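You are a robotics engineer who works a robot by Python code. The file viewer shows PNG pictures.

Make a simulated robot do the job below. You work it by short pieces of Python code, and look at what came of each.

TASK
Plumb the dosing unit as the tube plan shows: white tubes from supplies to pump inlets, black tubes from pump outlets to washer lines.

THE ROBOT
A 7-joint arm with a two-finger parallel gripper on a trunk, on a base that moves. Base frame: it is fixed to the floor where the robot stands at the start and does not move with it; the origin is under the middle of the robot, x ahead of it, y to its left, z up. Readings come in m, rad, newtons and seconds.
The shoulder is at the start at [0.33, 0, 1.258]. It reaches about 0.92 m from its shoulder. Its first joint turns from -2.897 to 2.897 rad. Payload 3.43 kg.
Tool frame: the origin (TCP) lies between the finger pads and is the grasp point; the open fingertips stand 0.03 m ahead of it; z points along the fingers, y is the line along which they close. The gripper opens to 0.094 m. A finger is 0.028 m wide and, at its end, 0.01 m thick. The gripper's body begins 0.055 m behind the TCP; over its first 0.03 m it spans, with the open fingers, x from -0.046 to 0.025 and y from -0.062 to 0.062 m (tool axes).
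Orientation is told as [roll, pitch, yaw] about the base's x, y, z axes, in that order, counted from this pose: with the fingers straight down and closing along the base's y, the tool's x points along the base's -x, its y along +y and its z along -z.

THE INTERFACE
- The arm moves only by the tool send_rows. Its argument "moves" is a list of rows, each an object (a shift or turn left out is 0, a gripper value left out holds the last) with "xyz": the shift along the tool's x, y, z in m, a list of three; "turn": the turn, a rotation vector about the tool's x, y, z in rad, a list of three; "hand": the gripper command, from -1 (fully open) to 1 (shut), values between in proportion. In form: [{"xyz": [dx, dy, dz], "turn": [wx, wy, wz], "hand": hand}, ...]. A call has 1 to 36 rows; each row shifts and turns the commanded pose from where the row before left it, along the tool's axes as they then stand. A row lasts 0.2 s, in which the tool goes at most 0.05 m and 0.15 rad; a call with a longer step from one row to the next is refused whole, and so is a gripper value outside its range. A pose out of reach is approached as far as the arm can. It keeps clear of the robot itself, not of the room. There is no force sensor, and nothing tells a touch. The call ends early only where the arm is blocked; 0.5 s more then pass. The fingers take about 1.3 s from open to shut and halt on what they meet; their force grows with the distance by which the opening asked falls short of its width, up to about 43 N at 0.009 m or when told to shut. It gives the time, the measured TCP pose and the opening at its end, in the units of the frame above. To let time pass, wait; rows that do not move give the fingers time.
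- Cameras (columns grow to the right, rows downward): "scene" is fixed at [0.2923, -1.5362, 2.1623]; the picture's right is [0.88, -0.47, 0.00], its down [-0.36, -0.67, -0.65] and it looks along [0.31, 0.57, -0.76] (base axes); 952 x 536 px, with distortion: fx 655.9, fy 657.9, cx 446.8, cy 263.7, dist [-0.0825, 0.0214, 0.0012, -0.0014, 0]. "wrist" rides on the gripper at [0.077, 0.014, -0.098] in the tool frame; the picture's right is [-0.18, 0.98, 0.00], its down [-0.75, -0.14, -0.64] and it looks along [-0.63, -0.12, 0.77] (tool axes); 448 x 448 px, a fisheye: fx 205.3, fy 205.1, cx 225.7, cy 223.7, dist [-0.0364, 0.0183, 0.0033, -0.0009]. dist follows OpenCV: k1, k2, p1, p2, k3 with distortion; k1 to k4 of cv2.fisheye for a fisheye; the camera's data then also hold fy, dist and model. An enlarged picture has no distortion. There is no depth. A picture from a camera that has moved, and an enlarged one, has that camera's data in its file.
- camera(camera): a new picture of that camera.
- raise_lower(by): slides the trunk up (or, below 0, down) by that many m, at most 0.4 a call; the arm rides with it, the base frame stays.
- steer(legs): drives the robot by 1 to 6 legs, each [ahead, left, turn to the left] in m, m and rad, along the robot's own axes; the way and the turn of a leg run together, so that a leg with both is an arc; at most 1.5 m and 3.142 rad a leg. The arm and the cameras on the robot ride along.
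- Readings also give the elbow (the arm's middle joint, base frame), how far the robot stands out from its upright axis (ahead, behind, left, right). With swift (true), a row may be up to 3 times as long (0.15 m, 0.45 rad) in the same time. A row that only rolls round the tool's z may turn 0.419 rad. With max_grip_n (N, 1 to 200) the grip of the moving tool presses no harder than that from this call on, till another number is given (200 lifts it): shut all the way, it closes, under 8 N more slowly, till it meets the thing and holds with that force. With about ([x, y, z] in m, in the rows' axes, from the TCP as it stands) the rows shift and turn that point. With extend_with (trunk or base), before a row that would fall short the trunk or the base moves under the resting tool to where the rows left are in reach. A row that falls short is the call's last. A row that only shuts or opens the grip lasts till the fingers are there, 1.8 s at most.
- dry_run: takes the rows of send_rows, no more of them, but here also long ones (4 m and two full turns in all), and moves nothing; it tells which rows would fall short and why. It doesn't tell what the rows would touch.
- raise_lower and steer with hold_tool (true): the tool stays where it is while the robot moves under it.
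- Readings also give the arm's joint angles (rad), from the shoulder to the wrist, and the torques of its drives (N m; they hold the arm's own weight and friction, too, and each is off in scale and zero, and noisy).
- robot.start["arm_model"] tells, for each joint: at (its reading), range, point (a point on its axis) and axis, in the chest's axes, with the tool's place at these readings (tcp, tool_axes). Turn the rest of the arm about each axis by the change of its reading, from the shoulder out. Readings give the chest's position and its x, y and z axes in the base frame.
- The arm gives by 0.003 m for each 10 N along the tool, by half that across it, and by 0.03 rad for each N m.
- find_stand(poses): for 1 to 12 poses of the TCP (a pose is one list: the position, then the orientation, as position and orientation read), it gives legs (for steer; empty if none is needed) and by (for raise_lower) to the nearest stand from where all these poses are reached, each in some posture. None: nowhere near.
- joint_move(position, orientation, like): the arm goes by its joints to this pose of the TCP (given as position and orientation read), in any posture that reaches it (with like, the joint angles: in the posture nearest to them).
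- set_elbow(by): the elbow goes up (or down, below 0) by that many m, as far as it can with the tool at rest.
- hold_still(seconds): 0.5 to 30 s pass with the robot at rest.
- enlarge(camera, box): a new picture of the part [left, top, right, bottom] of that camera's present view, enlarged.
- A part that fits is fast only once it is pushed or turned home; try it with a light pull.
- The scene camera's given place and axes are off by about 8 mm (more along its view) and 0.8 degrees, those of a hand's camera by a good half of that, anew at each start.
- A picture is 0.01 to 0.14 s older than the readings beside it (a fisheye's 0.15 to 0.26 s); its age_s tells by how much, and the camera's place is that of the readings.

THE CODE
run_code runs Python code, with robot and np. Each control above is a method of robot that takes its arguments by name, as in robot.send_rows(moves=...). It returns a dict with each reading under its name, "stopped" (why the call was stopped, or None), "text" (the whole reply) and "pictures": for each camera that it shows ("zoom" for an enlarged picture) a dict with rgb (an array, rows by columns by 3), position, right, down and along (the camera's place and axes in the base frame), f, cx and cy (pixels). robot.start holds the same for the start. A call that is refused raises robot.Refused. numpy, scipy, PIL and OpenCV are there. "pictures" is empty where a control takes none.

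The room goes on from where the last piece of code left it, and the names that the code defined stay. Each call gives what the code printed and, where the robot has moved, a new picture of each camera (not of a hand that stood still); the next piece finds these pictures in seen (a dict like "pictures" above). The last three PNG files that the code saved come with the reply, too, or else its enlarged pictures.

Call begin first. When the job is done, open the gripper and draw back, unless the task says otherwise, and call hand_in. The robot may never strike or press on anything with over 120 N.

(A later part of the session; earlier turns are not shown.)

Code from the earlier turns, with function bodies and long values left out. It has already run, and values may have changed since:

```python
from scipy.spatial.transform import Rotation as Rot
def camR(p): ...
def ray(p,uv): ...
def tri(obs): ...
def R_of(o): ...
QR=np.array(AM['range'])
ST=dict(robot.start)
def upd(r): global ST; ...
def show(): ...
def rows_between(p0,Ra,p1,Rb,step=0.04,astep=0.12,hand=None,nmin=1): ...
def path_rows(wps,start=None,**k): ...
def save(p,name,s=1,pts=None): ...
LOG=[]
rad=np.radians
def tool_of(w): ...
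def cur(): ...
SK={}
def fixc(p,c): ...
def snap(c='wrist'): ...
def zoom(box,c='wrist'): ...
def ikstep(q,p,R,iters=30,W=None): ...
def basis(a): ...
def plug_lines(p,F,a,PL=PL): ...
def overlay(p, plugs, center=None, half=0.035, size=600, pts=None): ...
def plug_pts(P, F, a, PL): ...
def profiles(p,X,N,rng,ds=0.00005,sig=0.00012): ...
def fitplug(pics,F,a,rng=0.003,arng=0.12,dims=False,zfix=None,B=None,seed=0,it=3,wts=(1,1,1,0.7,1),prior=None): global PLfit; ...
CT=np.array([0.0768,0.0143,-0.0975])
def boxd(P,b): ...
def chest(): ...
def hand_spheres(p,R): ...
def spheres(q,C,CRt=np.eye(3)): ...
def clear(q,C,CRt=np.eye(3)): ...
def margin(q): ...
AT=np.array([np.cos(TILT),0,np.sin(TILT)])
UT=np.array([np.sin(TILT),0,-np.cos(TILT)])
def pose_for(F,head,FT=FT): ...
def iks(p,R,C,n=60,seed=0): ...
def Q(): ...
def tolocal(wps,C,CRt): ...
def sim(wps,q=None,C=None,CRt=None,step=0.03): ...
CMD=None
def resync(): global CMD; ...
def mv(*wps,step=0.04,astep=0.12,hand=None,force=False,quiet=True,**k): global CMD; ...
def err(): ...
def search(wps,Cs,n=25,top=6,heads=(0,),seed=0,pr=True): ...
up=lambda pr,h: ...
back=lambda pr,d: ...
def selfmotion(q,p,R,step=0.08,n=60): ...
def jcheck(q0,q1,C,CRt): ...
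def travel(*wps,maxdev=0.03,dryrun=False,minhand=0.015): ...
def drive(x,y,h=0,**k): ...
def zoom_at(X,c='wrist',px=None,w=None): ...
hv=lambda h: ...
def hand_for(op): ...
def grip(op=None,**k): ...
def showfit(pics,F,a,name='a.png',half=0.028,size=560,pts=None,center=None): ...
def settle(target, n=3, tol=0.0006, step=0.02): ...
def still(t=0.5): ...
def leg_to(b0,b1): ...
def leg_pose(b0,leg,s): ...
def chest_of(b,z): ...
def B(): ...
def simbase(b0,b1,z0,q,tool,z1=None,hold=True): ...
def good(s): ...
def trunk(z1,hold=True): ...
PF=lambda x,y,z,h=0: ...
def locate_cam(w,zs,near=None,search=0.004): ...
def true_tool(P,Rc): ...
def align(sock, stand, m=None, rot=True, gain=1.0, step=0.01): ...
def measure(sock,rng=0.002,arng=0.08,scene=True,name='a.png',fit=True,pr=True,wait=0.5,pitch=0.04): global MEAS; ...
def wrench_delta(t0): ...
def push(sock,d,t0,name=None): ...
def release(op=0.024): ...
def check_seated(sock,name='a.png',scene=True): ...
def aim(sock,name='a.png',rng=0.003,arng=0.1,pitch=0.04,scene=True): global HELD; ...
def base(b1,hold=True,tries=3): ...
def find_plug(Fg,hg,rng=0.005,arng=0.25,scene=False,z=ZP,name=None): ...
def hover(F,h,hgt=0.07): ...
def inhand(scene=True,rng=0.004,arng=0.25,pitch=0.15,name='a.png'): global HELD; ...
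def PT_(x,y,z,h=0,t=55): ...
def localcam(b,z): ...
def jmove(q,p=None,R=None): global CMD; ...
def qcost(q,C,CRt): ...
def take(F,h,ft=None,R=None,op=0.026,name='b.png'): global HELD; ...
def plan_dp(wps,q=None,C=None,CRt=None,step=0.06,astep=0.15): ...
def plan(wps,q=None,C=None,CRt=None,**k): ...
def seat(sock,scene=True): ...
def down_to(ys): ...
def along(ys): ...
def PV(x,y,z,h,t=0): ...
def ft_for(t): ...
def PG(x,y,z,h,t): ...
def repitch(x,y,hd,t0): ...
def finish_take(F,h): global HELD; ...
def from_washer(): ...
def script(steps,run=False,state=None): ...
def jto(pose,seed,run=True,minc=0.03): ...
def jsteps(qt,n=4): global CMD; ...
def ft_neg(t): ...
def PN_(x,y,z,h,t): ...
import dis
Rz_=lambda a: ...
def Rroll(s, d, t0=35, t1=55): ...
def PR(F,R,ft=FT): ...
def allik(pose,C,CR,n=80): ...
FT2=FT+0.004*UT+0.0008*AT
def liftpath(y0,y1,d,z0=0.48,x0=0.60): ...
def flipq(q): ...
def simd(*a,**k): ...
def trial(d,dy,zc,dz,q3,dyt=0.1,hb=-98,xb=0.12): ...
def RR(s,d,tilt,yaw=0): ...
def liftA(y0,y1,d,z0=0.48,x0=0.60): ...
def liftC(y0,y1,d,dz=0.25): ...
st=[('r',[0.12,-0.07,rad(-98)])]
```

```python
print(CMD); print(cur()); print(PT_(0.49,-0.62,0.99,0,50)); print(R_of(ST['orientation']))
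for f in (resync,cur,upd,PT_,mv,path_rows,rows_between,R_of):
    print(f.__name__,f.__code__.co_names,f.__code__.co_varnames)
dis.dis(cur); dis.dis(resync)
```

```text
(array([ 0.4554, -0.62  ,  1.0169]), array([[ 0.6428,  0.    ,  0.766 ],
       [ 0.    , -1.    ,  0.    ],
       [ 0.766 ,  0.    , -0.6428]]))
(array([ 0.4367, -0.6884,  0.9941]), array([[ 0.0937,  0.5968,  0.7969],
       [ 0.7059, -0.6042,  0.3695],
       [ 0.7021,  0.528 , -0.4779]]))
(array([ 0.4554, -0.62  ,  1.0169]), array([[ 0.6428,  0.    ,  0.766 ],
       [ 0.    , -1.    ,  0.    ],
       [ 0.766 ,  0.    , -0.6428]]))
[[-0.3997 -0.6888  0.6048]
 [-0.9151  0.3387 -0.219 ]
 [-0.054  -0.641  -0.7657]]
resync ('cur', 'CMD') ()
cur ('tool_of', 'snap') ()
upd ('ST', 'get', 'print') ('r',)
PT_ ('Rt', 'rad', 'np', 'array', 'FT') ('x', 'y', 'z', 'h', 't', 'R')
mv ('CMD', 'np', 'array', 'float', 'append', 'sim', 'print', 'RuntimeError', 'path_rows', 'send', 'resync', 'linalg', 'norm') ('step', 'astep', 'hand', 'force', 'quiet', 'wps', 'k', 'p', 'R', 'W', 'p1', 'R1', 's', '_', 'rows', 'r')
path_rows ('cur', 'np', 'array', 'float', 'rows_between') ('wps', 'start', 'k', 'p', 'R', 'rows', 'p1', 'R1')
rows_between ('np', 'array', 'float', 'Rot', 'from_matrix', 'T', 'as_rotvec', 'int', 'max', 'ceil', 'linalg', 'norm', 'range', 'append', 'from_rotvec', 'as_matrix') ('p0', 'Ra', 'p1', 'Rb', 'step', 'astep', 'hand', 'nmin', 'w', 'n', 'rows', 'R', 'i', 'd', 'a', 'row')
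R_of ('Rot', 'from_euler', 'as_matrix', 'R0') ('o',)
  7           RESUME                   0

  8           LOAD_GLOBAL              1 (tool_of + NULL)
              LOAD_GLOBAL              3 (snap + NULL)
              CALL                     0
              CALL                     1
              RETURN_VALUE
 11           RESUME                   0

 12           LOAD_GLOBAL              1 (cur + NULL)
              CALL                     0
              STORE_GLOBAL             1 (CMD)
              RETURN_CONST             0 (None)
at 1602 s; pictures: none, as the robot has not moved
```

```python
import types
def gl(code):
    o=set(i.argval for i in dis.get_instructions(code) if i.opname in('LOAD_GLOBAL',))
    for c in code.co_consts:
        if isinstance(c,types.CodeType): o|=gl(c)
    return o
use={}
for k,v in list(globals().items()):
    if isinstance(v,types.FunctionType) and v.__code__.co_filename.startswith('code'):
        for n_ in gl(v.__code__):
            if n_ in globals() and not callable(globals()[n_]) and not isinstance(globals()[n_],types.ModuleType): use.setdefault(n_,[]).append(k+':'+v.__code__.co_filename[4:])
for k,v in use.items(): print(k,v)
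dis.dis(tool_of)
```

```text
R0 ['R_of:3', 'o_of:3', 'f:3']
AM ['fk:3']
qa ['fk:3']
PT ['fk:3']
AX ['fk:3']
ST ['show:3', 'views:9', 'chest:20', 'Q:22', 'drive:25', 'B:37', 'base:54', 'trunk:37', 'wrench_delta:48', 'push:49', 'seat:79', 'take:75', 'inhand:58', 'finish_take:103', '_script:37']
robot ['send:4', 'dry:4', 'snap:14', 'zoom:14', 'calview:11', 'jmove:63', 'drive:25', 'grip:29', 'still:32', 'base:54', 'trunk:37', 'jsteps:114']
LOG ['views:9']
CAL ['calview:11']
SK ['calview:11', 'best_rings:10', 'locate_cam:45', 'measure:48', 'align:46', 'push:49', 'check_seated:52', 'seat:79']
PN ['ring:10']
CT ['tool_of:12', 'hand_spheres:20', 'true_tool:45']
CR ['tool_of:12', 'true_tool:45']
II ['res:13']
CRs ['res:13']
DC ['res:13']
NI ['res:13']
CP ['res:13']
nv ['res:13']
WDR ['fixc:14', 'true_tool:45']
SCP ['fixc:14', 'zoom_at:29', 'localcam:62']
SCR ['fixc:14', 'zoom_at:29', 'localcam:62']
WDT ['fixc:14', 'true_tool:45']
QR ['ikstep:14', 'margin:20', 'iks:20', 'qcost:71', 'allik:148']
SOBS ['fit_scene:15']
S0 ['fit_scene:15', 'zoom_at:29']
PL ['fitplug:19', 'measure:48']
HB ['hand_spheres:20']
BOX ['clear:20', 'qcost:71']
TILT ['pose_for:20', 'take:75']
CMD ['mv:22', 'err:22', 'settle:31', 'base:54', 'trunk:37', 'align:46', 'push:49', 'release:52', 'seat:79', 'take:75', 'repitch:102', 'finish_take:103', 'from_washer:106', '_script:37']
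FT ['PF:37', 'hover:56', 'take:75', 'PT_:61', 'finish_take:103']
HELD ['measure:48', 'wrench_delta:48', 'inhand:58']
MEAS ['measure:48', 'align:46']
DONE ['seat:79']
ZP ['hover:56', 'take:75', 'repitch:102']
Sx ['localcam:62']
VC ['PV:93']
AT ['finish_take:103']
toleft ['from_washer:106']
FT2 ['liftpath:149', 'liftA:152', 'liftC:152', 'trial:151']
  5           RESUME                   0

  6           LOAD_FAST                0 (w)
              LOAD_ATTR                1 (get + NULL|self)
              LOAD_CONST               1 ('raw')
              LOAD_FAST                0 (w)
              CALL                     2
              STORE_FAST               0 (w)
              LOAD_GLOBAL              3 (camR + NULL)
              LOAD_FAST                0 (w)
              CALL                     1
              LOAD_GLOBAL              4 (CR)
              LOAD_ATTR                6 (T)
              BINARY_OP                4 (@)
              STORE_FAST               1 (R)
              LOAD_GLOBAL              8 (np)
              LOAD_ATTR               11 (array + NULL|self)
              LOAD_FAST                0 (w)
              LOAD_CONST               2 ('position')
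              BINARY_SUBSCR
              CALL                     1
              LOAD_FAST                1 (R)
              LOAD_GLOBAL             12 (CT)
              BINARY_OP                4 (@)
              BINARY_OP               10 (-)
              LOAD_FAST                1 (R)
              BUILD_TUPLE              2
              RETURN_VALUE
at 1602 s; pictures: none, as the robot has not moved
```

```python
s0=robot.start; w0=s0['pictures']['wrist']
Rs0=R_of(s0['orientation'])
CRa=Rs0.T@camR(w0); CTa=Rs0.T@(np.array(w0['position'])-np.array(s0['position']))
print(CRa,CTa,CT)
r=robot.camera(camera='wrist'); wn=r['pictures']['wrist']
Rn=R_of(ST['orientation']); print(Rn.T@camR(wn), Rn.T@(np.array(wn['position'])-np.array(ST['position'])))
print({k:(np.round(v,5) if isinstance(v,np.ndarray) and v.size<10 else type(v)) for k,v in w0.items()})
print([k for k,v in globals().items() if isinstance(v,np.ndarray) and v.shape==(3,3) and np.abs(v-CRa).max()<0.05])
print(len(LOG), type(LOG[0]) if LOG else None, [type(x) for x in LOG[0]] if not isinstance(LOG[0],dict) else LOG[0].keys())
```

```text
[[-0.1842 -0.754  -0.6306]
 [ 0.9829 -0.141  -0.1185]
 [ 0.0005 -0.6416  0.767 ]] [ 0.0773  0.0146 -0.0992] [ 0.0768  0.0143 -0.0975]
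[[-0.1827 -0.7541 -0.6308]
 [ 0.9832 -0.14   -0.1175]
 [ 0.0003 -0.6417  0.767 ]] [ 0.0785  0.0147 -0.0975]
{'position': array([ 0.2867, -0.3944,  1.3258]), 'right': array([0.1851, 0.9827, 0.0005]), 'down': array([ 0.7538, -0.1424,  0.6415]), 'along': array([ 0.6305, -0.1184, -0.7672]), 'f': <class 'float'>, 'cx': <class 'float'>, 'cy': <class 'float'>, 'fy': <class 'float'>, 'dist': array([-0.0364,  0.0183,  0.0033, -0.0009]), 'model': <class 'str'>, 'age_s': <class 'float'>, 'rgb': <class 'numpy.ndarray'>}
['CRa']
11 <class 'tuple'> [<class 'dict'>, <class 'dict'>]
at 1602 s; pictures: none, as the robot has not moved
```

```python
print(LOG[0][0].keys(), LOG[0][1].keys())
Rs_=[];Ts_=[]
for a_,b_ in LOG:
    st_,w_=(a_,b_) if 'orientation' in a_ else (b_,a_)
    if 'right' not in w_: w_=w_.get('wrist',w_)
    w_=w_.get('raw',w_)
    Rl=R_of(st_['orientation']); Rs_.append(Rl.T@camR(w_)); Ts_.append(Rl.T@(np.array(w_['position'])-np.array(st_['position'])))
print(np.mean(Ts_,0),np.std(Ts_,0),CT)
Rm=Rot.from_matrix(Rs_).mean().as_matrix(); print(Rm, [np.round(Rot.from_matrix(Rm.T@x).magnitude(),4) for x in Rs_])
```

```text
dict_keys(['stopped', 'text', 'time_s', 'position', 'orientation', 'opening', 'joint angles', 'joint torques', 'elbow', 'trunk travel left (down, up)', 'robot x, y, heading', 'stands out', 'chest position', 'chest axes', 'pictures']) dict_keys(['position', 'right', 'down', 'along', 'f', 'cx', 'cy', 'age_s'])
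[ 0.0765  0.0144 -0.0972] [0.0009 0.0007 0.0007] [ 0.0768  0.0143 -0.0975]
[[-0.1842 -0.7537 -0.6308]
 [ 0.9829 -0.1414 -0.118 ]
 [-0.0002 -0.6418  0.7669]] [np.float64(0.0019), np.float64(0.0018), np.float64(0.0038), np.float64(0.0017), np.float64(0.0025), np.float64(0.0025), np.float64(0.0017), np.float64(0.0019), np.float64(0.0028), np.float64(0.0012), np.float64(0.0011)]
at 1602 s; pictures: none, as the robot has not moved
```

```python
CR=Rot.from_matrix(Rs_+[CRa,Rn.T@camR(wn)]).mean().as_matrix()
CR_SAFE=CR.copy()
def _chk():
    p_,R_=cur(); print(p_,ST['position'],Rot.from_matrix(R_.T@R_of(ST['orientation'])).magnitude())
_chk(); resync()
def allik(pose,C_,CR_,n=80):
    p,R=CR_.T@(pose[0]-C_),CR_.T@pose[1]; rs=np.random.RandomState(0); o=[]
    for i in range(n):
        q,e=ikstep(rs.uniform(QR[:,0],QR[:,1]),p,R,60)
        if e<1e-3 and margin(q)>0.05 and not any(np.abs(q-x).max()<0.35 for x in o): o.append(q)
    return o
save(zoom([130,30,350,200],'wrist'),'a.png',2)
save(zoom([220,110,370,260],'wrist'),'b.png',2)
```

```text
[ 0.4742 -0.6348  1.0408] [0.4752, -0.6334, 1.0412] 0.0014078018905520047
at 1602 s; pictures: a.png, b.png
```

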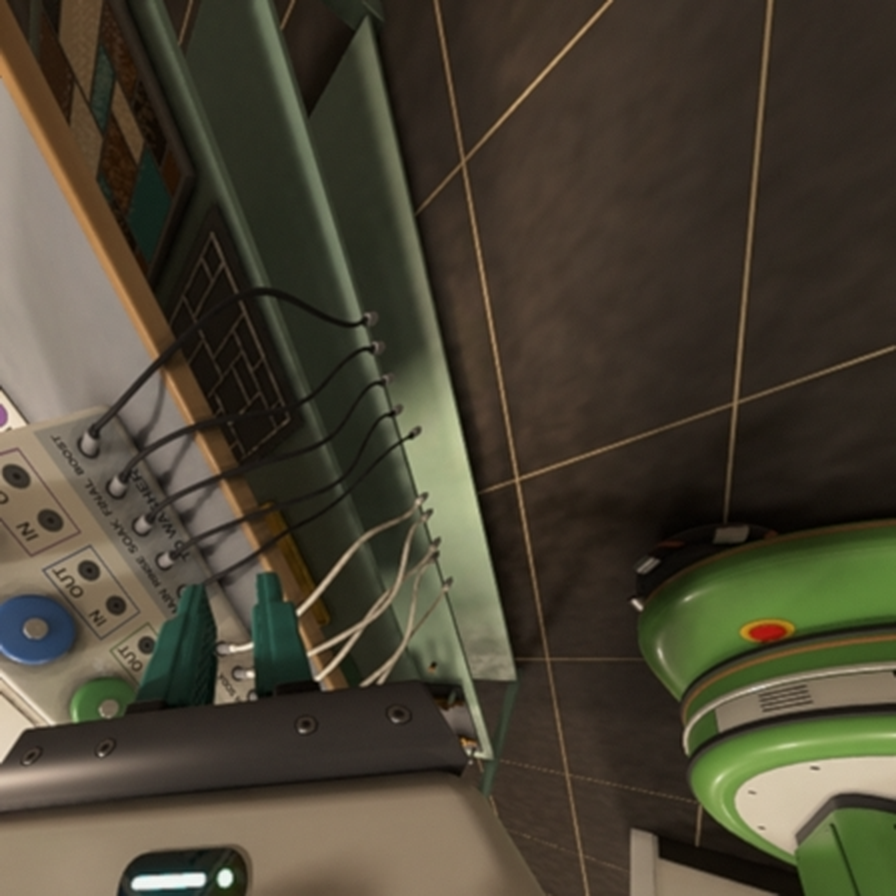

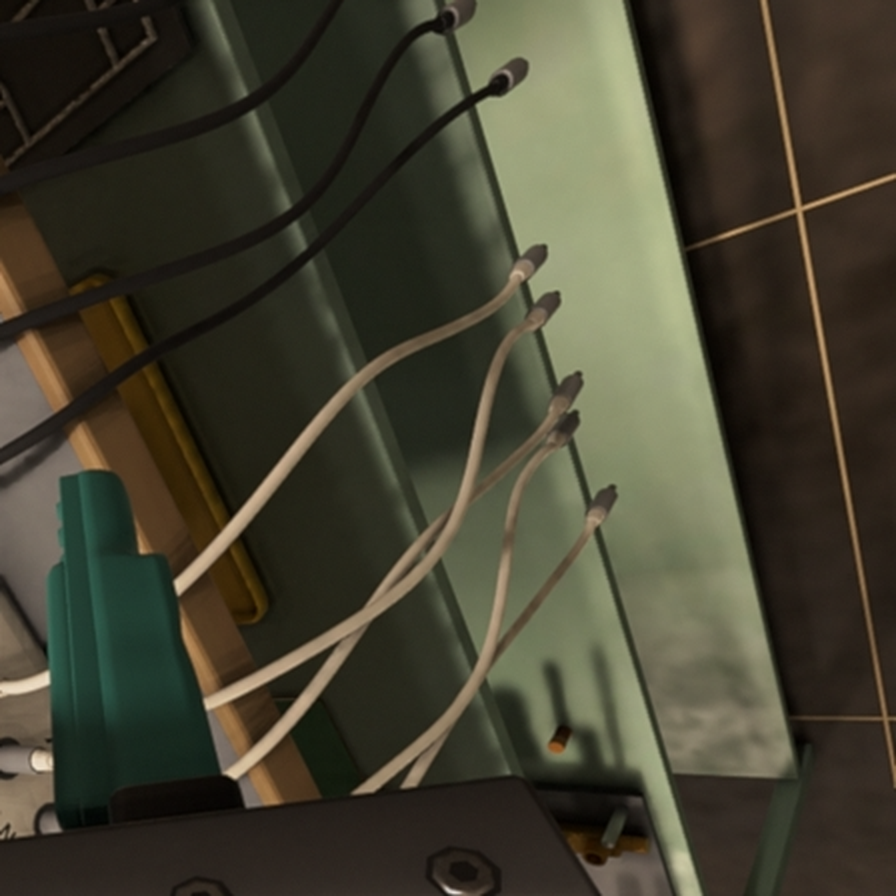

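```python
def GP(x,y,z,s=0,d=1,tilt=35): return PR([x,y,z],RR(s,d,tilt),FT2)
st=[('t',GP(0.50,-0.62,0.97,1,1,40),GP(0.50,-0.62,0.9,0.5,1,30),GP(0.50,-0.62,0.82,0,1,30)),('r',[0.12,-0.09,rad(-98)]),('Z',1.05),('t',GP(0.52,-0.71,0.53))]
_=script(st)
```

```text
t  {'ok': True, 'margin': 0.162, 'arm': 0.212, 'hand': 0.143, 'jump': 0, 'q': array([-1.76,  1.18,  1.78,  1.53, -0.65, -1.39, -1.68])}
r  {'ok': True, 'margin': 0.615, 'arm': 0.197, 'hand': 0.13, 'jump': 0.0, 'bx': (np.float64(0.11), np.float64(0.12)), 'q': array([-1.76,  1.18,  1.78,  1.53, -0.65, -1.39, -1.68])}
Z  {'ok': True, 'margin': 0.615, 'arm': 0.12, 'hand': 0.11, 'jump': 0.0, 'bx': (np.float64(0.12), np.float64(0.12)), 'q': array([-1.76,  1.18,  1.78,  1.53, -0.65, -1.39, -1.68])}
t  {'ok': True, 'margin': 0.617, 'arm': 0.12, 'hand': 0.11, 'jump': 0, 'q': array([-1.88,  1.06,  1.83,  1.59, -0.42, -1.38, -1.68])}
at 1602 s; pictures: none, as the robot has not moved
```

```python
script(st,True); grip(0.03); still(1)
show()
wA=zoom([150,100,310,260],'wrist'); save(wA,'a.png',2)
sA=zoom_at(np.array([0.6,-0.71,0.48]),'scene',w=0.35); save(sA,'b.png',1)
```

```text
t 1616.8 p [0.5002, -0.7103, 0.5676] o [-0.002, -0.609, 0.002] open 0.0294 
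 q [-1.892, 1.066, 1.834, 1.597, -0.422, -1.375, -1.674] elbow [0.3948, -0.4019, 0.8632] base [0.121, -0.0974, -1.71] chest [0.0724, -0.4216, 1.0502]
at 1617 s; pictures: scene, wrist, a.png, b.png
```

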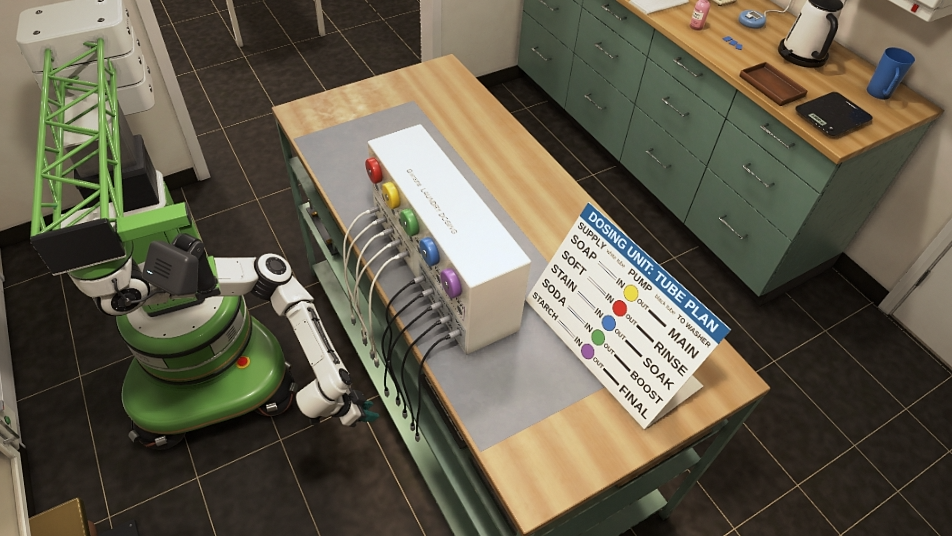

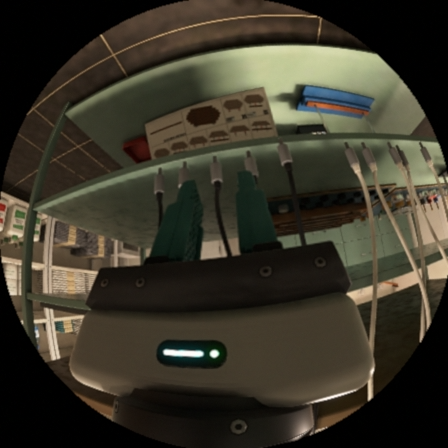

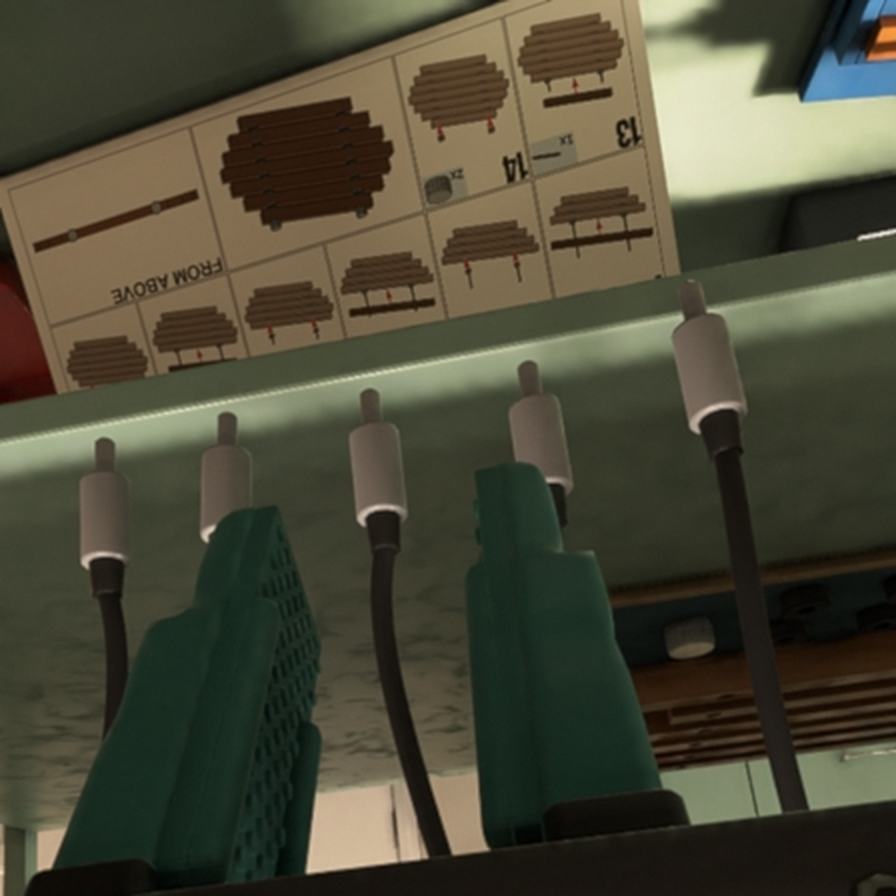

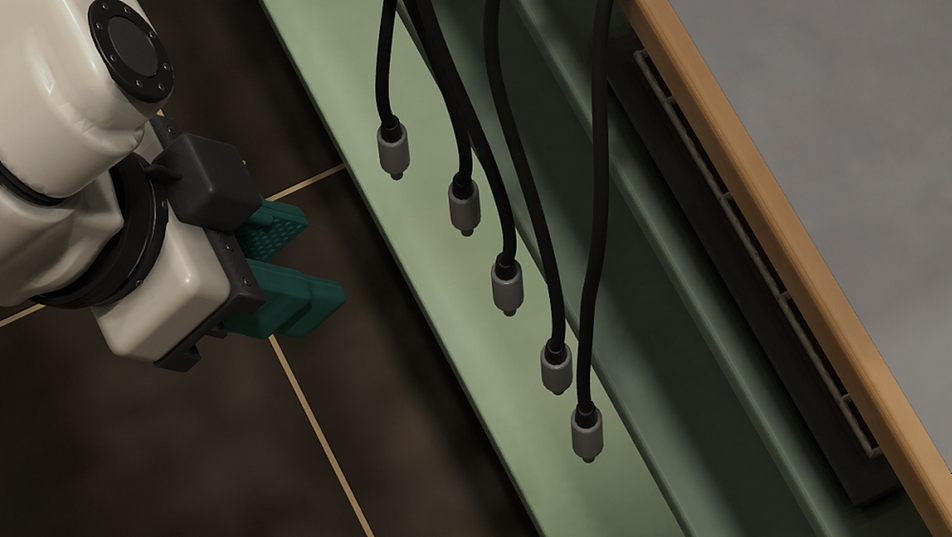

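```python
def _t():
    global HP
    HP={}
    uw=dict(BOOST=(105,515),FINAL=(227,490),SOAK=(378,467),RINSE=(541,440),MAIN=(708,370))
    us=dict(MAIN=(394,148),RINSE=(464,205),SOAK=(507,285),FINAL=(556,366),BOOST=(587,432))
    for k in uw:
        X=tri([(wA,np.array(uw[k])/2),(sA,us[k])])
        X0=X[0] if isinstance(X,tuple) else X
        print(k,X)
        HP[k]=X0-[0,0,0.013]
    r=fitplug([wA,sA],HP['SOAK'],np.array([0,0,-1.]),rng=0.003,arng=0.2)
    print(r)
    showfit([wA,sA],r[0],r[1],'a.png')
    r=fitplug([wA],HP['SOAK'],np.array([0,0,-1.]),rng=0.005,arng=0.2)
    print(r)
_t()
```

```text
BOOST (array([ 0.6084, -0.8009,  0.4699]), [0.002, 0.002])
FINAL (array([ 0.6111, -0.7653,  0.467 ]), [0.0019, 0.0019])
SOAK (array([ 0.6089, -0.7209,  0.4693]), [0.0018, 0.0018])
RINSE (array([ 0.6094, -0.6757,  0.4692]), [0.0015, 0.0015])
MAIN (array([ 0.5943, -0.6327,  0.4665]), [0.0012, 0.0012])
(array([ 0.6083, -0.7226,  0.4586]), array([-0.0078,  0.0076, -0.9999]), 0.4300036331481276)
(array([ 0.6014, -0.7218,  0.4582]), array([-0.1583,  0.0237, -0.9871]), 0.42941504488038806)
at 1617 s; pictures: a.png
```

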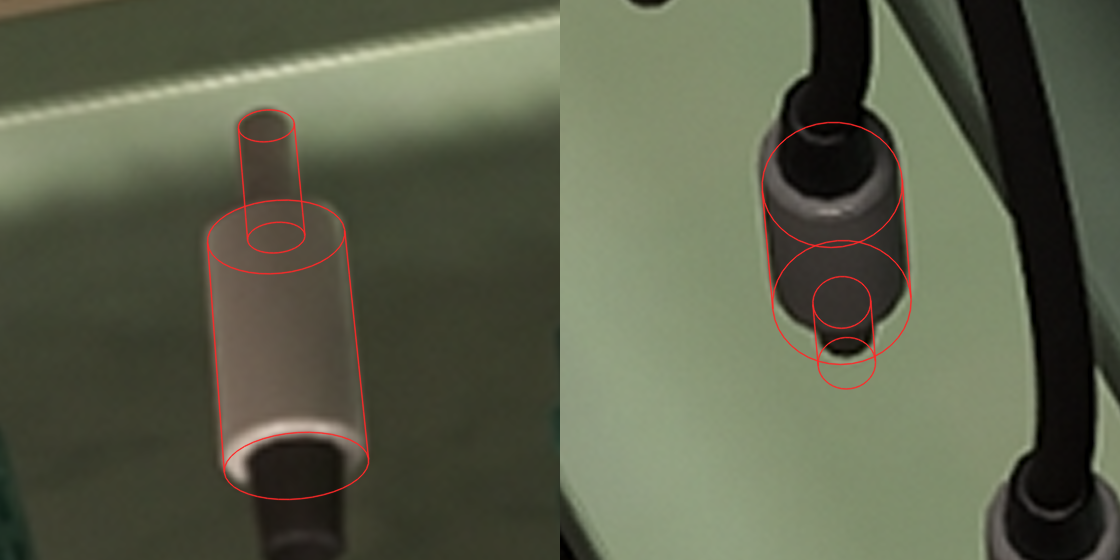

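```python
DOWN=np.array([0,0,-1.]); HOFF=np.zeros(3)
def closest(o1,d1,o2,d2):
    d1=d1/np.linalg.norm(d1); d2=d2/np.linalg.norm(d2)
    t=np.linalg.lstsq(np.c_[d1,-d2],o2-o1,rcond=None)[0]; return o1+t[0]*d1,o2+t[1]*d2
def shifted(p,dv):
    p=dict(p); p['position']=np.array(p['position'])+dv; return p
SOFF=np.zeros(3)
def hang(Fg,a=DOWN,rng=0.004,name='a.png',scene=True):
    global SOFF
    w=zoom_at(Fg-0.008*a,'wrist',px=76)
    fw=fitplug([w],Fg,a,rng=rng,arng=0.06)
    if not scene:
        if name: showfit([w],fw[0],fw[1],name)
        return fw[0],fw[1],fw[2]
    s=shifted(zoom_at(Fg-0.008*a,'scene',w=0.12),SOFF)
    fs=fitplug([s],Fg,a,rng=rng,arng=0.06)
    cw=fw[0]-0.013*fw[1]; cs=fs[0]-0.013*fs[1]
    Pw,Ps=closest(np.array(w['position']),cw-w['position'],np.array(s['position']),cs-s['position'])
    s=shifted(s,Pw-Ps)
    f=fitplug([w,s],Pw+0.013*fw[1],fw[1],rng=0.0015,arng=0.12)
    print('wrist only',np.round(fw[0],4),round(fw[2],2),'scene sc',round(fs[2],2),'gap mm',np.round((Pw-Ps)*1e3,1),'-> F',np.round(f[0],4),'a',np.round(f[1],3),round(f[2],2))
    if name: showfit([w,s],f[0],f[1],name)
    hang.gap=Pw-Ps
    return f[0],f[1],f[2]
def graspR(a,yaw=0):
    y=np.array([-np.sin(yaw),np.cos(yaw),0]); y=y-a*(y@a); y/=np.linalg.norm(y)
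    u=np.cross(y,a)      # world image of UT
    return np.c_[a,y,u]@np.c_[AT,[0,1,0],UT].T
print(graspR(DOWN)-RR(0,1,35))
Fg=np.array([0.6083,-0.7226,0.4586])
Pg=PR(Fg,graspR(DOWN),FT2)
mv((Pg[0]-0.05*Pg[1][:,2],Pg[1]),step=0.02); still(0.8)
Fh,ah,_=hang(Fg)
```

```text
[[ 0.  0.  0.]
 [ 0.  0.  0.]
 [-0.  0.  0.]]
wrist only [ 0.6064 -0.7237  0.4618] 0.64 scene sc 0.58 gap mm [-1.1 -2.4 -1.4] -> F [ 0.6075 -0.7238  0.4611] a [-0.022  0.007 -1.   ] 0.6
at 1619 s; pictures: scene, wrist, a.png
```

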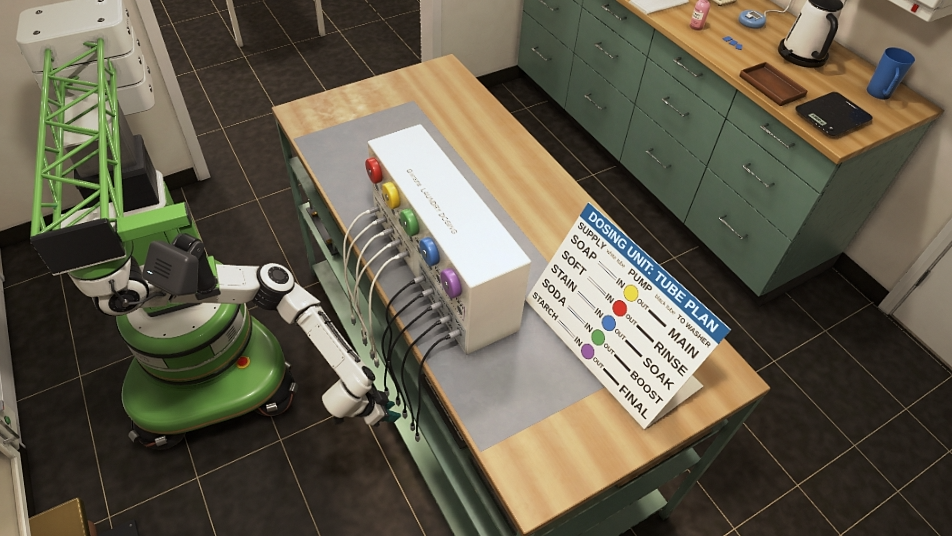

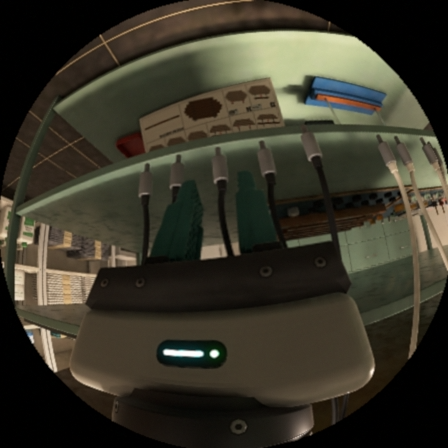

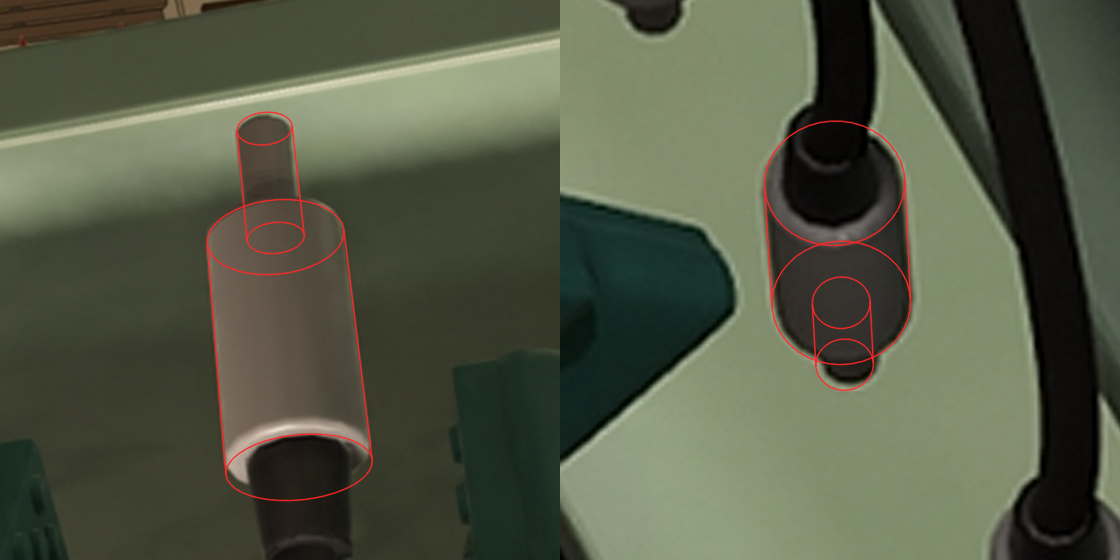

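```python
def _t():
    def pl(p,u1,u2):
        r1,r2=ray(p,np.array(u1,float)),ray(p,np.array(u2,float))
        r1=r1[1] if isinstance(r1,tuple) else r1; r2=r2[1] if isinstance(r2,tuple) else r2
        n=np.cross(r1,r2); return n/np.linalg.norm(n),np.array(p['position'])
    n1,o1=pl(wA,(0,221),(448,141)); n2,o2=pl(sA,(410,50),(690,535))
    A=np.array([n1,n2,[0,1,0]]); print(np.linalg.solve(A,[n1@o1,n2@o2,-0.72]),np.cross(n1,n2)/np.linalg.norm(np.cross(n1,n2)))
_t()
P=PR(Fh,graspR(ah),FT2); print(P[0]+P[1]@np.array([-0.014,0,0.0315]),P[0]+P[1]@np.array([-0.046,0,-0.055]))
```

```text
[ 0.6352 -0.72    0.4194] [ 0.0267 -0.9992 -0.0295]
[ 0.6177 -0.7239  0.4807] [ 0.5963 -0.7245  0.5704]
at 1619 s; pictures: none, as the robot has not moved
```

```python
grip(0.027)
P=PR(Fh,graspR(DOWN),FT2)
mv(P,step=0.01); settle(P); still(0.6)
Fh2,ah2,_=hang(Fh,ah,rng=0.002,scene=False,name=None)
def intool(F_,a_,w=None):
    w=w or snap()
    p_,R_=true_tool(np.array(w['position']),camR(w)); return R_.T@(F_-p_),R_.T@a_
print(Fh2,ah2,intool(Fh2,ah2),FT2)
showfit([zoom_at(Fh,'wrist',px=76),shifted(zoom_at(Fh,'scene',w=0.15),hang.gap)],Fh2,ah2,'a.png')
```

```text
[ 0.6098 -0.7243  0.4575] [-0.0646  0.0025 -0.9979] (array([0.0053, 0.0008, 0.0443]), array([ 0.6264, -0.0019,  0.7795])) [0.0054 0.     0.0421]
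at 1624 s; pictures: scene, wrist, a.png
```

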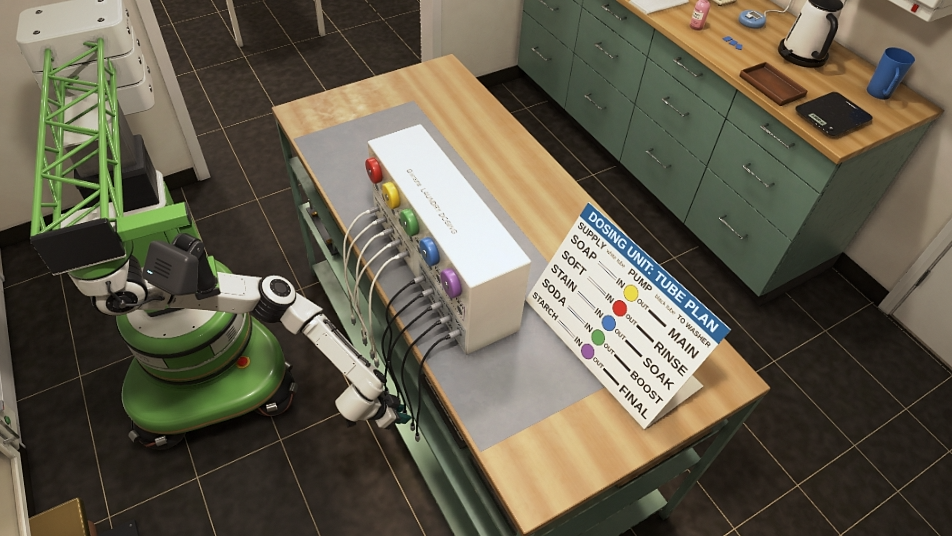

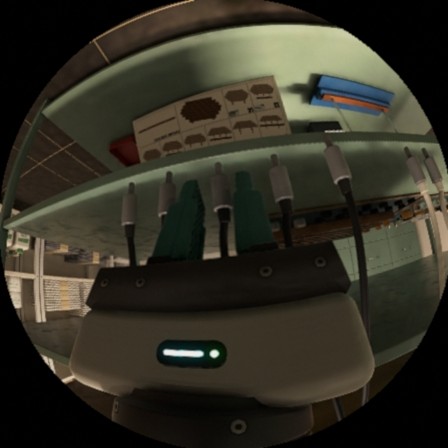

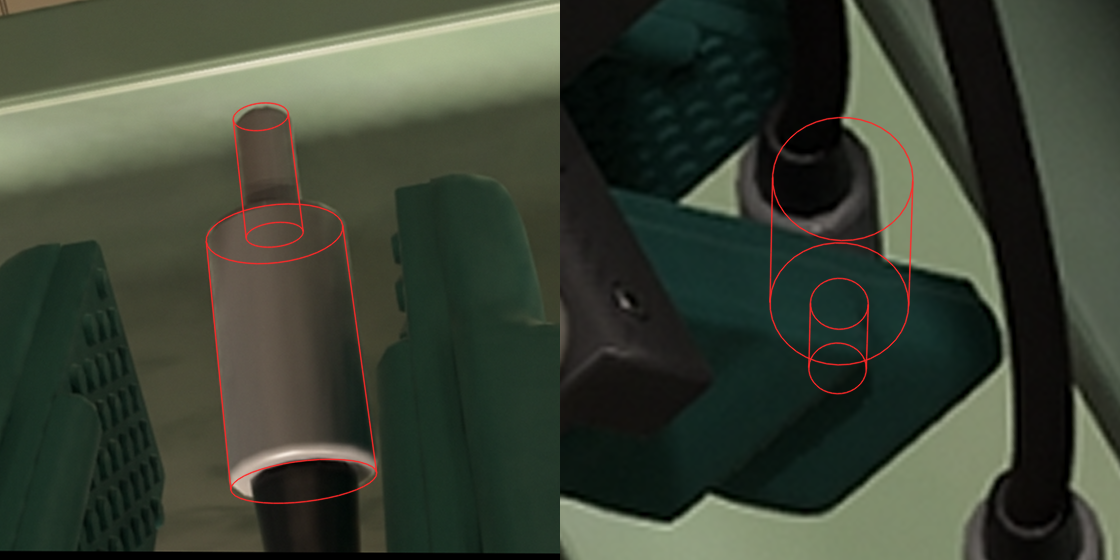

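```python
grip(None); still(0.5); print(ST['opening'])
HELD=[FT2.copy(),AT.copy()]
def liftA(F0,y1,d):
    x0,y0,z0=F0; ym=lambda s:y0+(y1-y0)*s
    W=[([x0-0.02,y0,z0+0.025],0,35),([0.55,y0,0.54],0.05,32),([0.53,ym(0.1),0.575],0.27,28),([0.52,ym(0.2),0.61],0.5,25)]
    return [PR(F_,RR(s,d,t),FT2) for F_,s,t in W]
y1=SK['blue_out'][1]
W_=liftA(Fh,y1,1)
mv(W_[0],step=0.01)
travel(*W_[1:]); still(1); show()
save(zoom_at(np.array([0.55,-0.72,0.75]),'scene',w=0.7),'a.png',1)
```

```text
0.0127
t 1630.1 p [0.5028, -0.7254, 0.6491] o [0.438, -0.004, -1.57] open 0.0127 
 q [-1.866, 1.239, 1.749, 1.621, -0.784, -1.41, -0.023] elbow [0.4233, -0.4079, 0.9234] base [0.121, -0.0974, -1.71] chest [0.0725, -0.4216, 1.0508]
at 1630 s; pictures: scene, wrist, a.png
```

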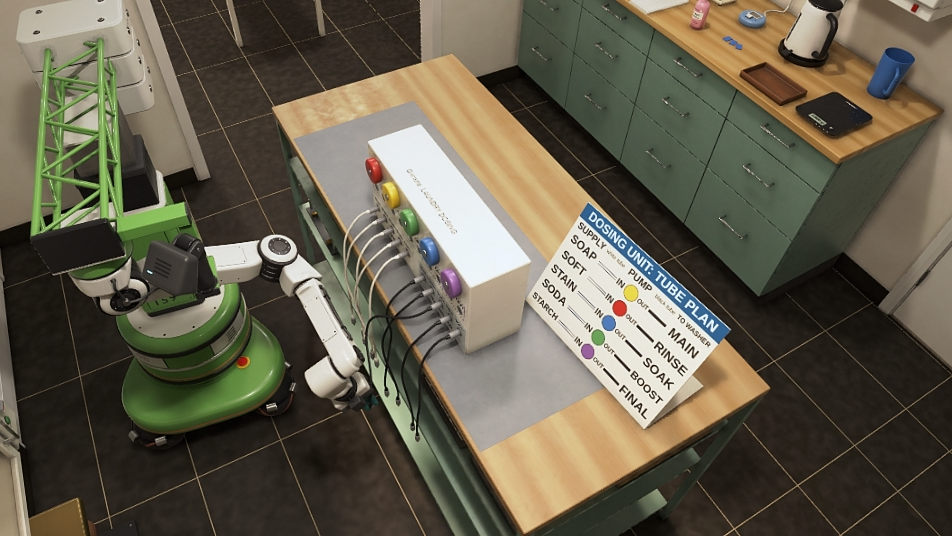

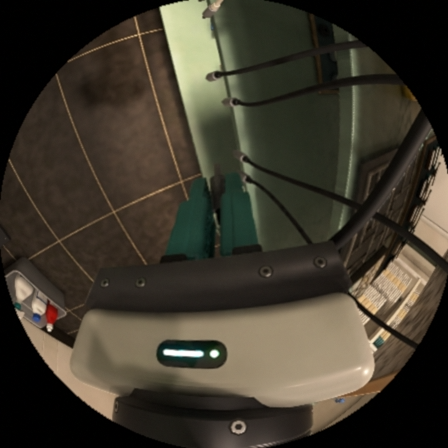

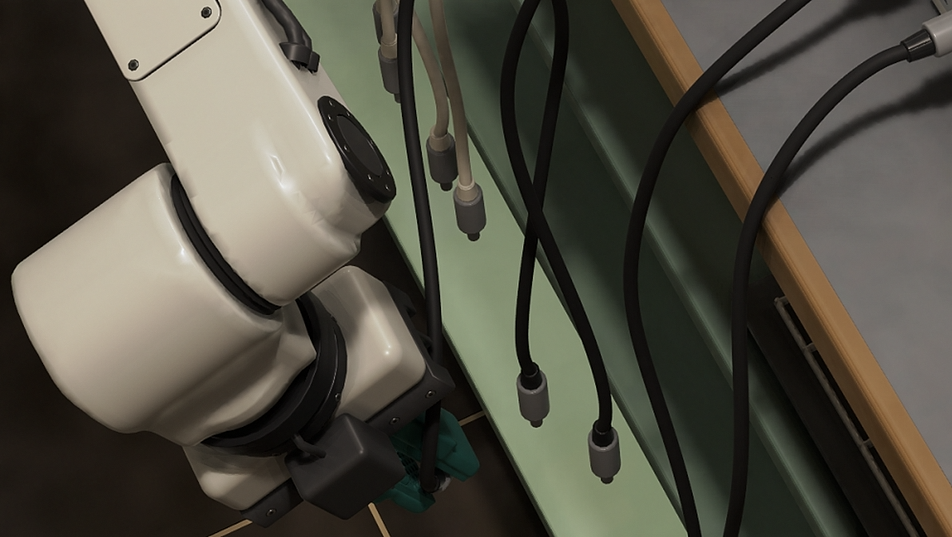

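```python
def heldF():
    p_,R_=cur(); return p_+R_@HELD[0],R_@HELD[1]
F_,a_=heldF()
w=zoom_at(F_,'wrist',px=100); s_=zoom_at(F_-0.03*a_,'scene',w=0.25)
showfit([w,s_],F_,a_,'a.png',half=0.06)
from PIL import Image
im=np.array(Image.open('a.png').convert('RGB')).astype(float); Image.fromarray((255*(im/255)**0.5).astype('uint8')).save('a.png')
save(zoom([330,290,440,420],'scene'),'b.png',1)
```

```text
at 1630 s; pictures: a.png, b.png
```

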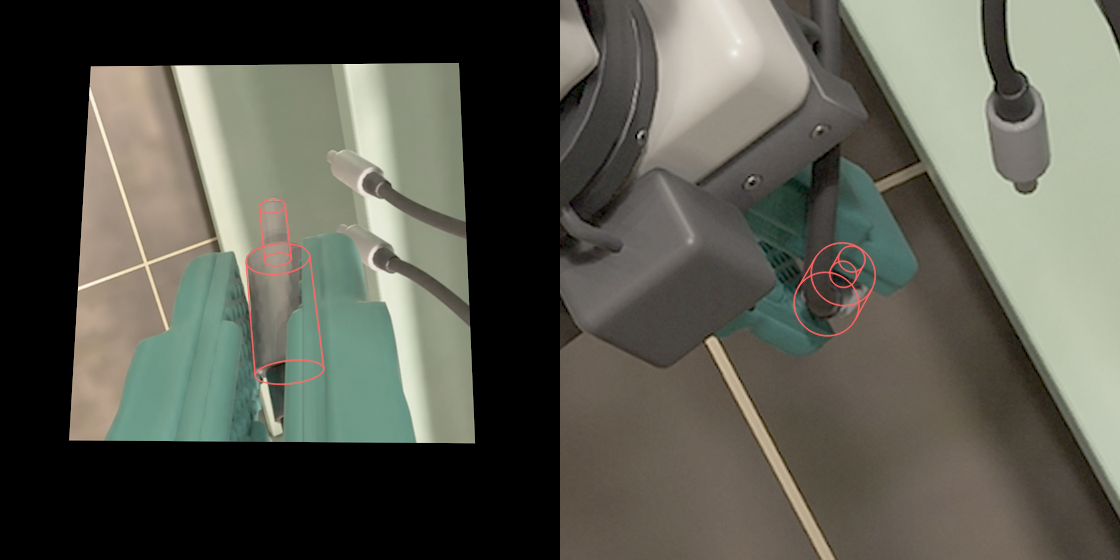

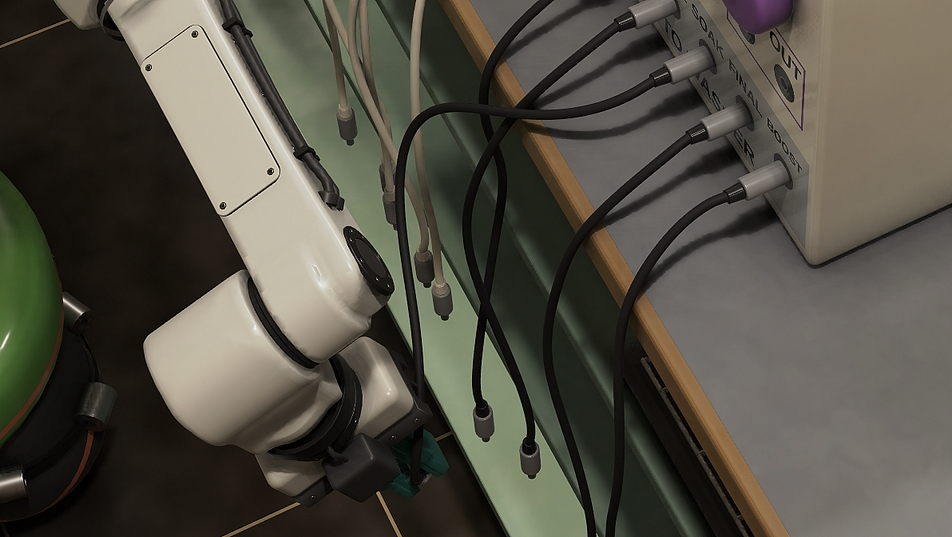

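```python
travel(W_[2],W_[1]); still(1)
def liftA(F0,d,side=0.19):
    x0,y0,z0=F0
    W=[([x0-0.02,y0,z0+0.02],0,35),([0.535,y0+d*0.01,0.50],0.0,35),([0.51,y0+d*0.35*side,0.525],0.1,33),([0.50,y0+d*0.7*side,0.565],0.3,30),([0.50,y0+d*side,0.62],0.5,28)]
    return [PR(F_,RR(s,d,t),FT2) for F_,s,t in W]
def liftC(y0,y1,d,side=0.19):
    ya=y0+d*side
    W=[([0.50,ya,0.89],0.75,35),([0.51,ya,0.93],1,42),([0.54,(ya+y1)/2,0.98],1,50),([0.60,y1,1.0],1,55)]
    return [PR(F_,RR(s,d,t),FT2) for F_,s,t in W]
W_=liftA(Fh,1)
_=script([('t',*W_[1:]),('Z',1.30),('t',*liftC(Fh[1],y1,1))])
save(zoom([330,290,440,420],'scene'),'b.png',1)
```

```text
t  {'ok': True, 'margin': 0.484, 'arm': 0.09, 'hand': 0.073, 'jump': 0, 'q': array([-2.38,  1.36,  1.97,  2.06, -0.68, -1.32, -0.04])}
Z  {'ok': True, 'margin': 0.484, 'arm': 0.131, 'hand': 0.113, 'jump': 0.0, 'bx': (np.float64(0.12), np.float64(0.12)), 'q': array([-2.38,  1.36,  1.97,  2.06, -0.68, -1.32, -0.04])}
t  {'ok': True, 'margin': 0.298, 'arm': 0.208, 'hand': 0.159, 'jump': 0, 'q': array([-1.94,  1.34,  1.69,  1.9 , -0.36, -1.65,  1.47])}
at 1634 s; pictures: scene, wrist, b.png
```

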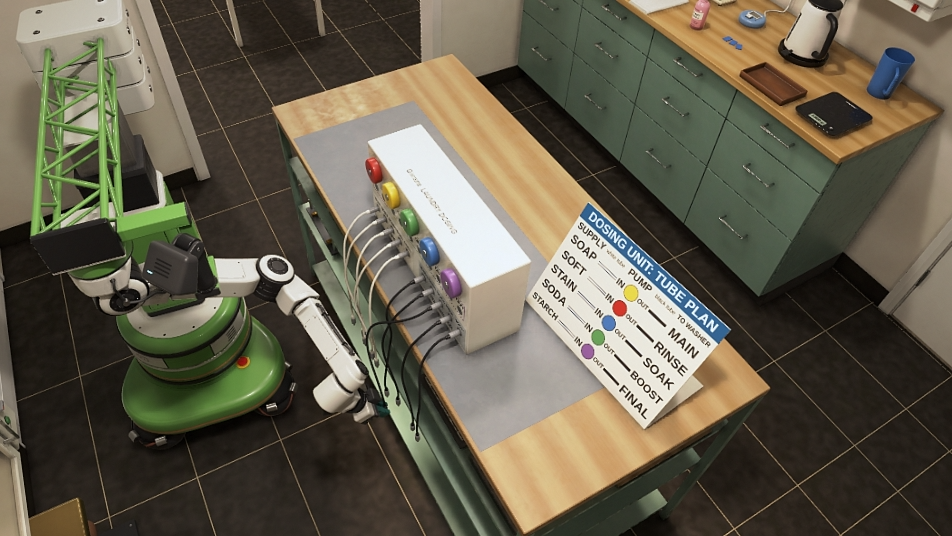

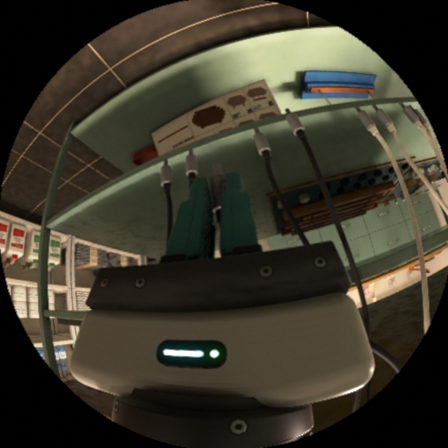

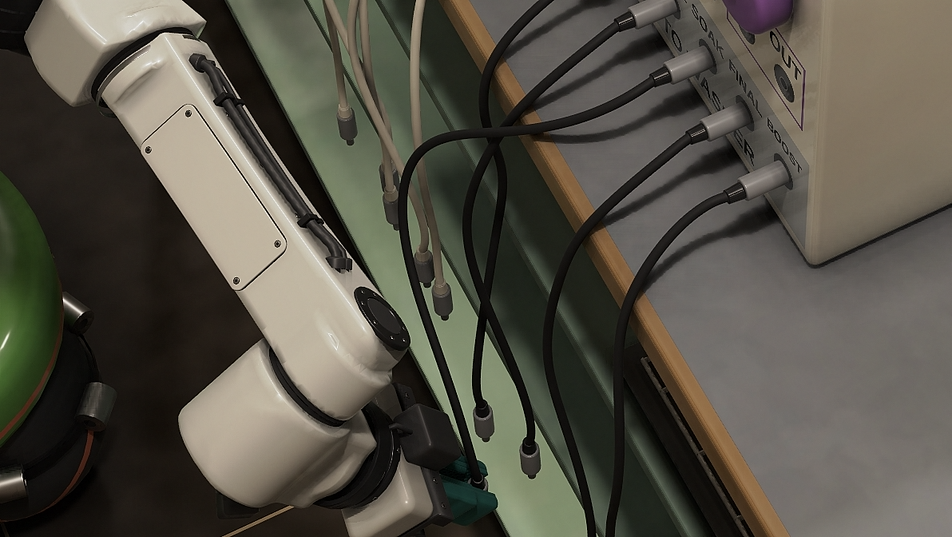

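```python
def film(pics,name,h=420):
    ims=[np.array(Image.fromarray(p['rgb']).resize((int(p['rgb'].shape[1]*h/p['rgb'].shape[0]),h))) for p in pics]
    rows=[np.hstack(ims[i:i+2]+([np.zeros_like(ims[0])] if len(ims[i:i+2])==1 else [])) for i in range(0,len(ims),2)]
    im=np.vstack(rows).astype(float); Image.fromarray((255*(im/255)**0.7).astype('uint8')).save(name)
pics=[]
for w_ in W_[1:]:
    travel(w_); still(0.5); pics.append(zoom([290,260,460,420],'scene'))
film(pics,'a.png'); show()
```

```text
t 1640.9 p [0.4812, -0.5387, 0.6571] o [0.489, -0.001, -1.571] open 0.0127 
 q [-2.388, 1.332, 1.944, 2.054, -0.677, -1.339, -0.003] elbow [0.3745, -0.2252, 0.9509] base [0.121, -0.0974, -1.71] chest [0.0726, -0.4217, 1.05]
at 1641 s; pictures: scene, wrist, a.png
```

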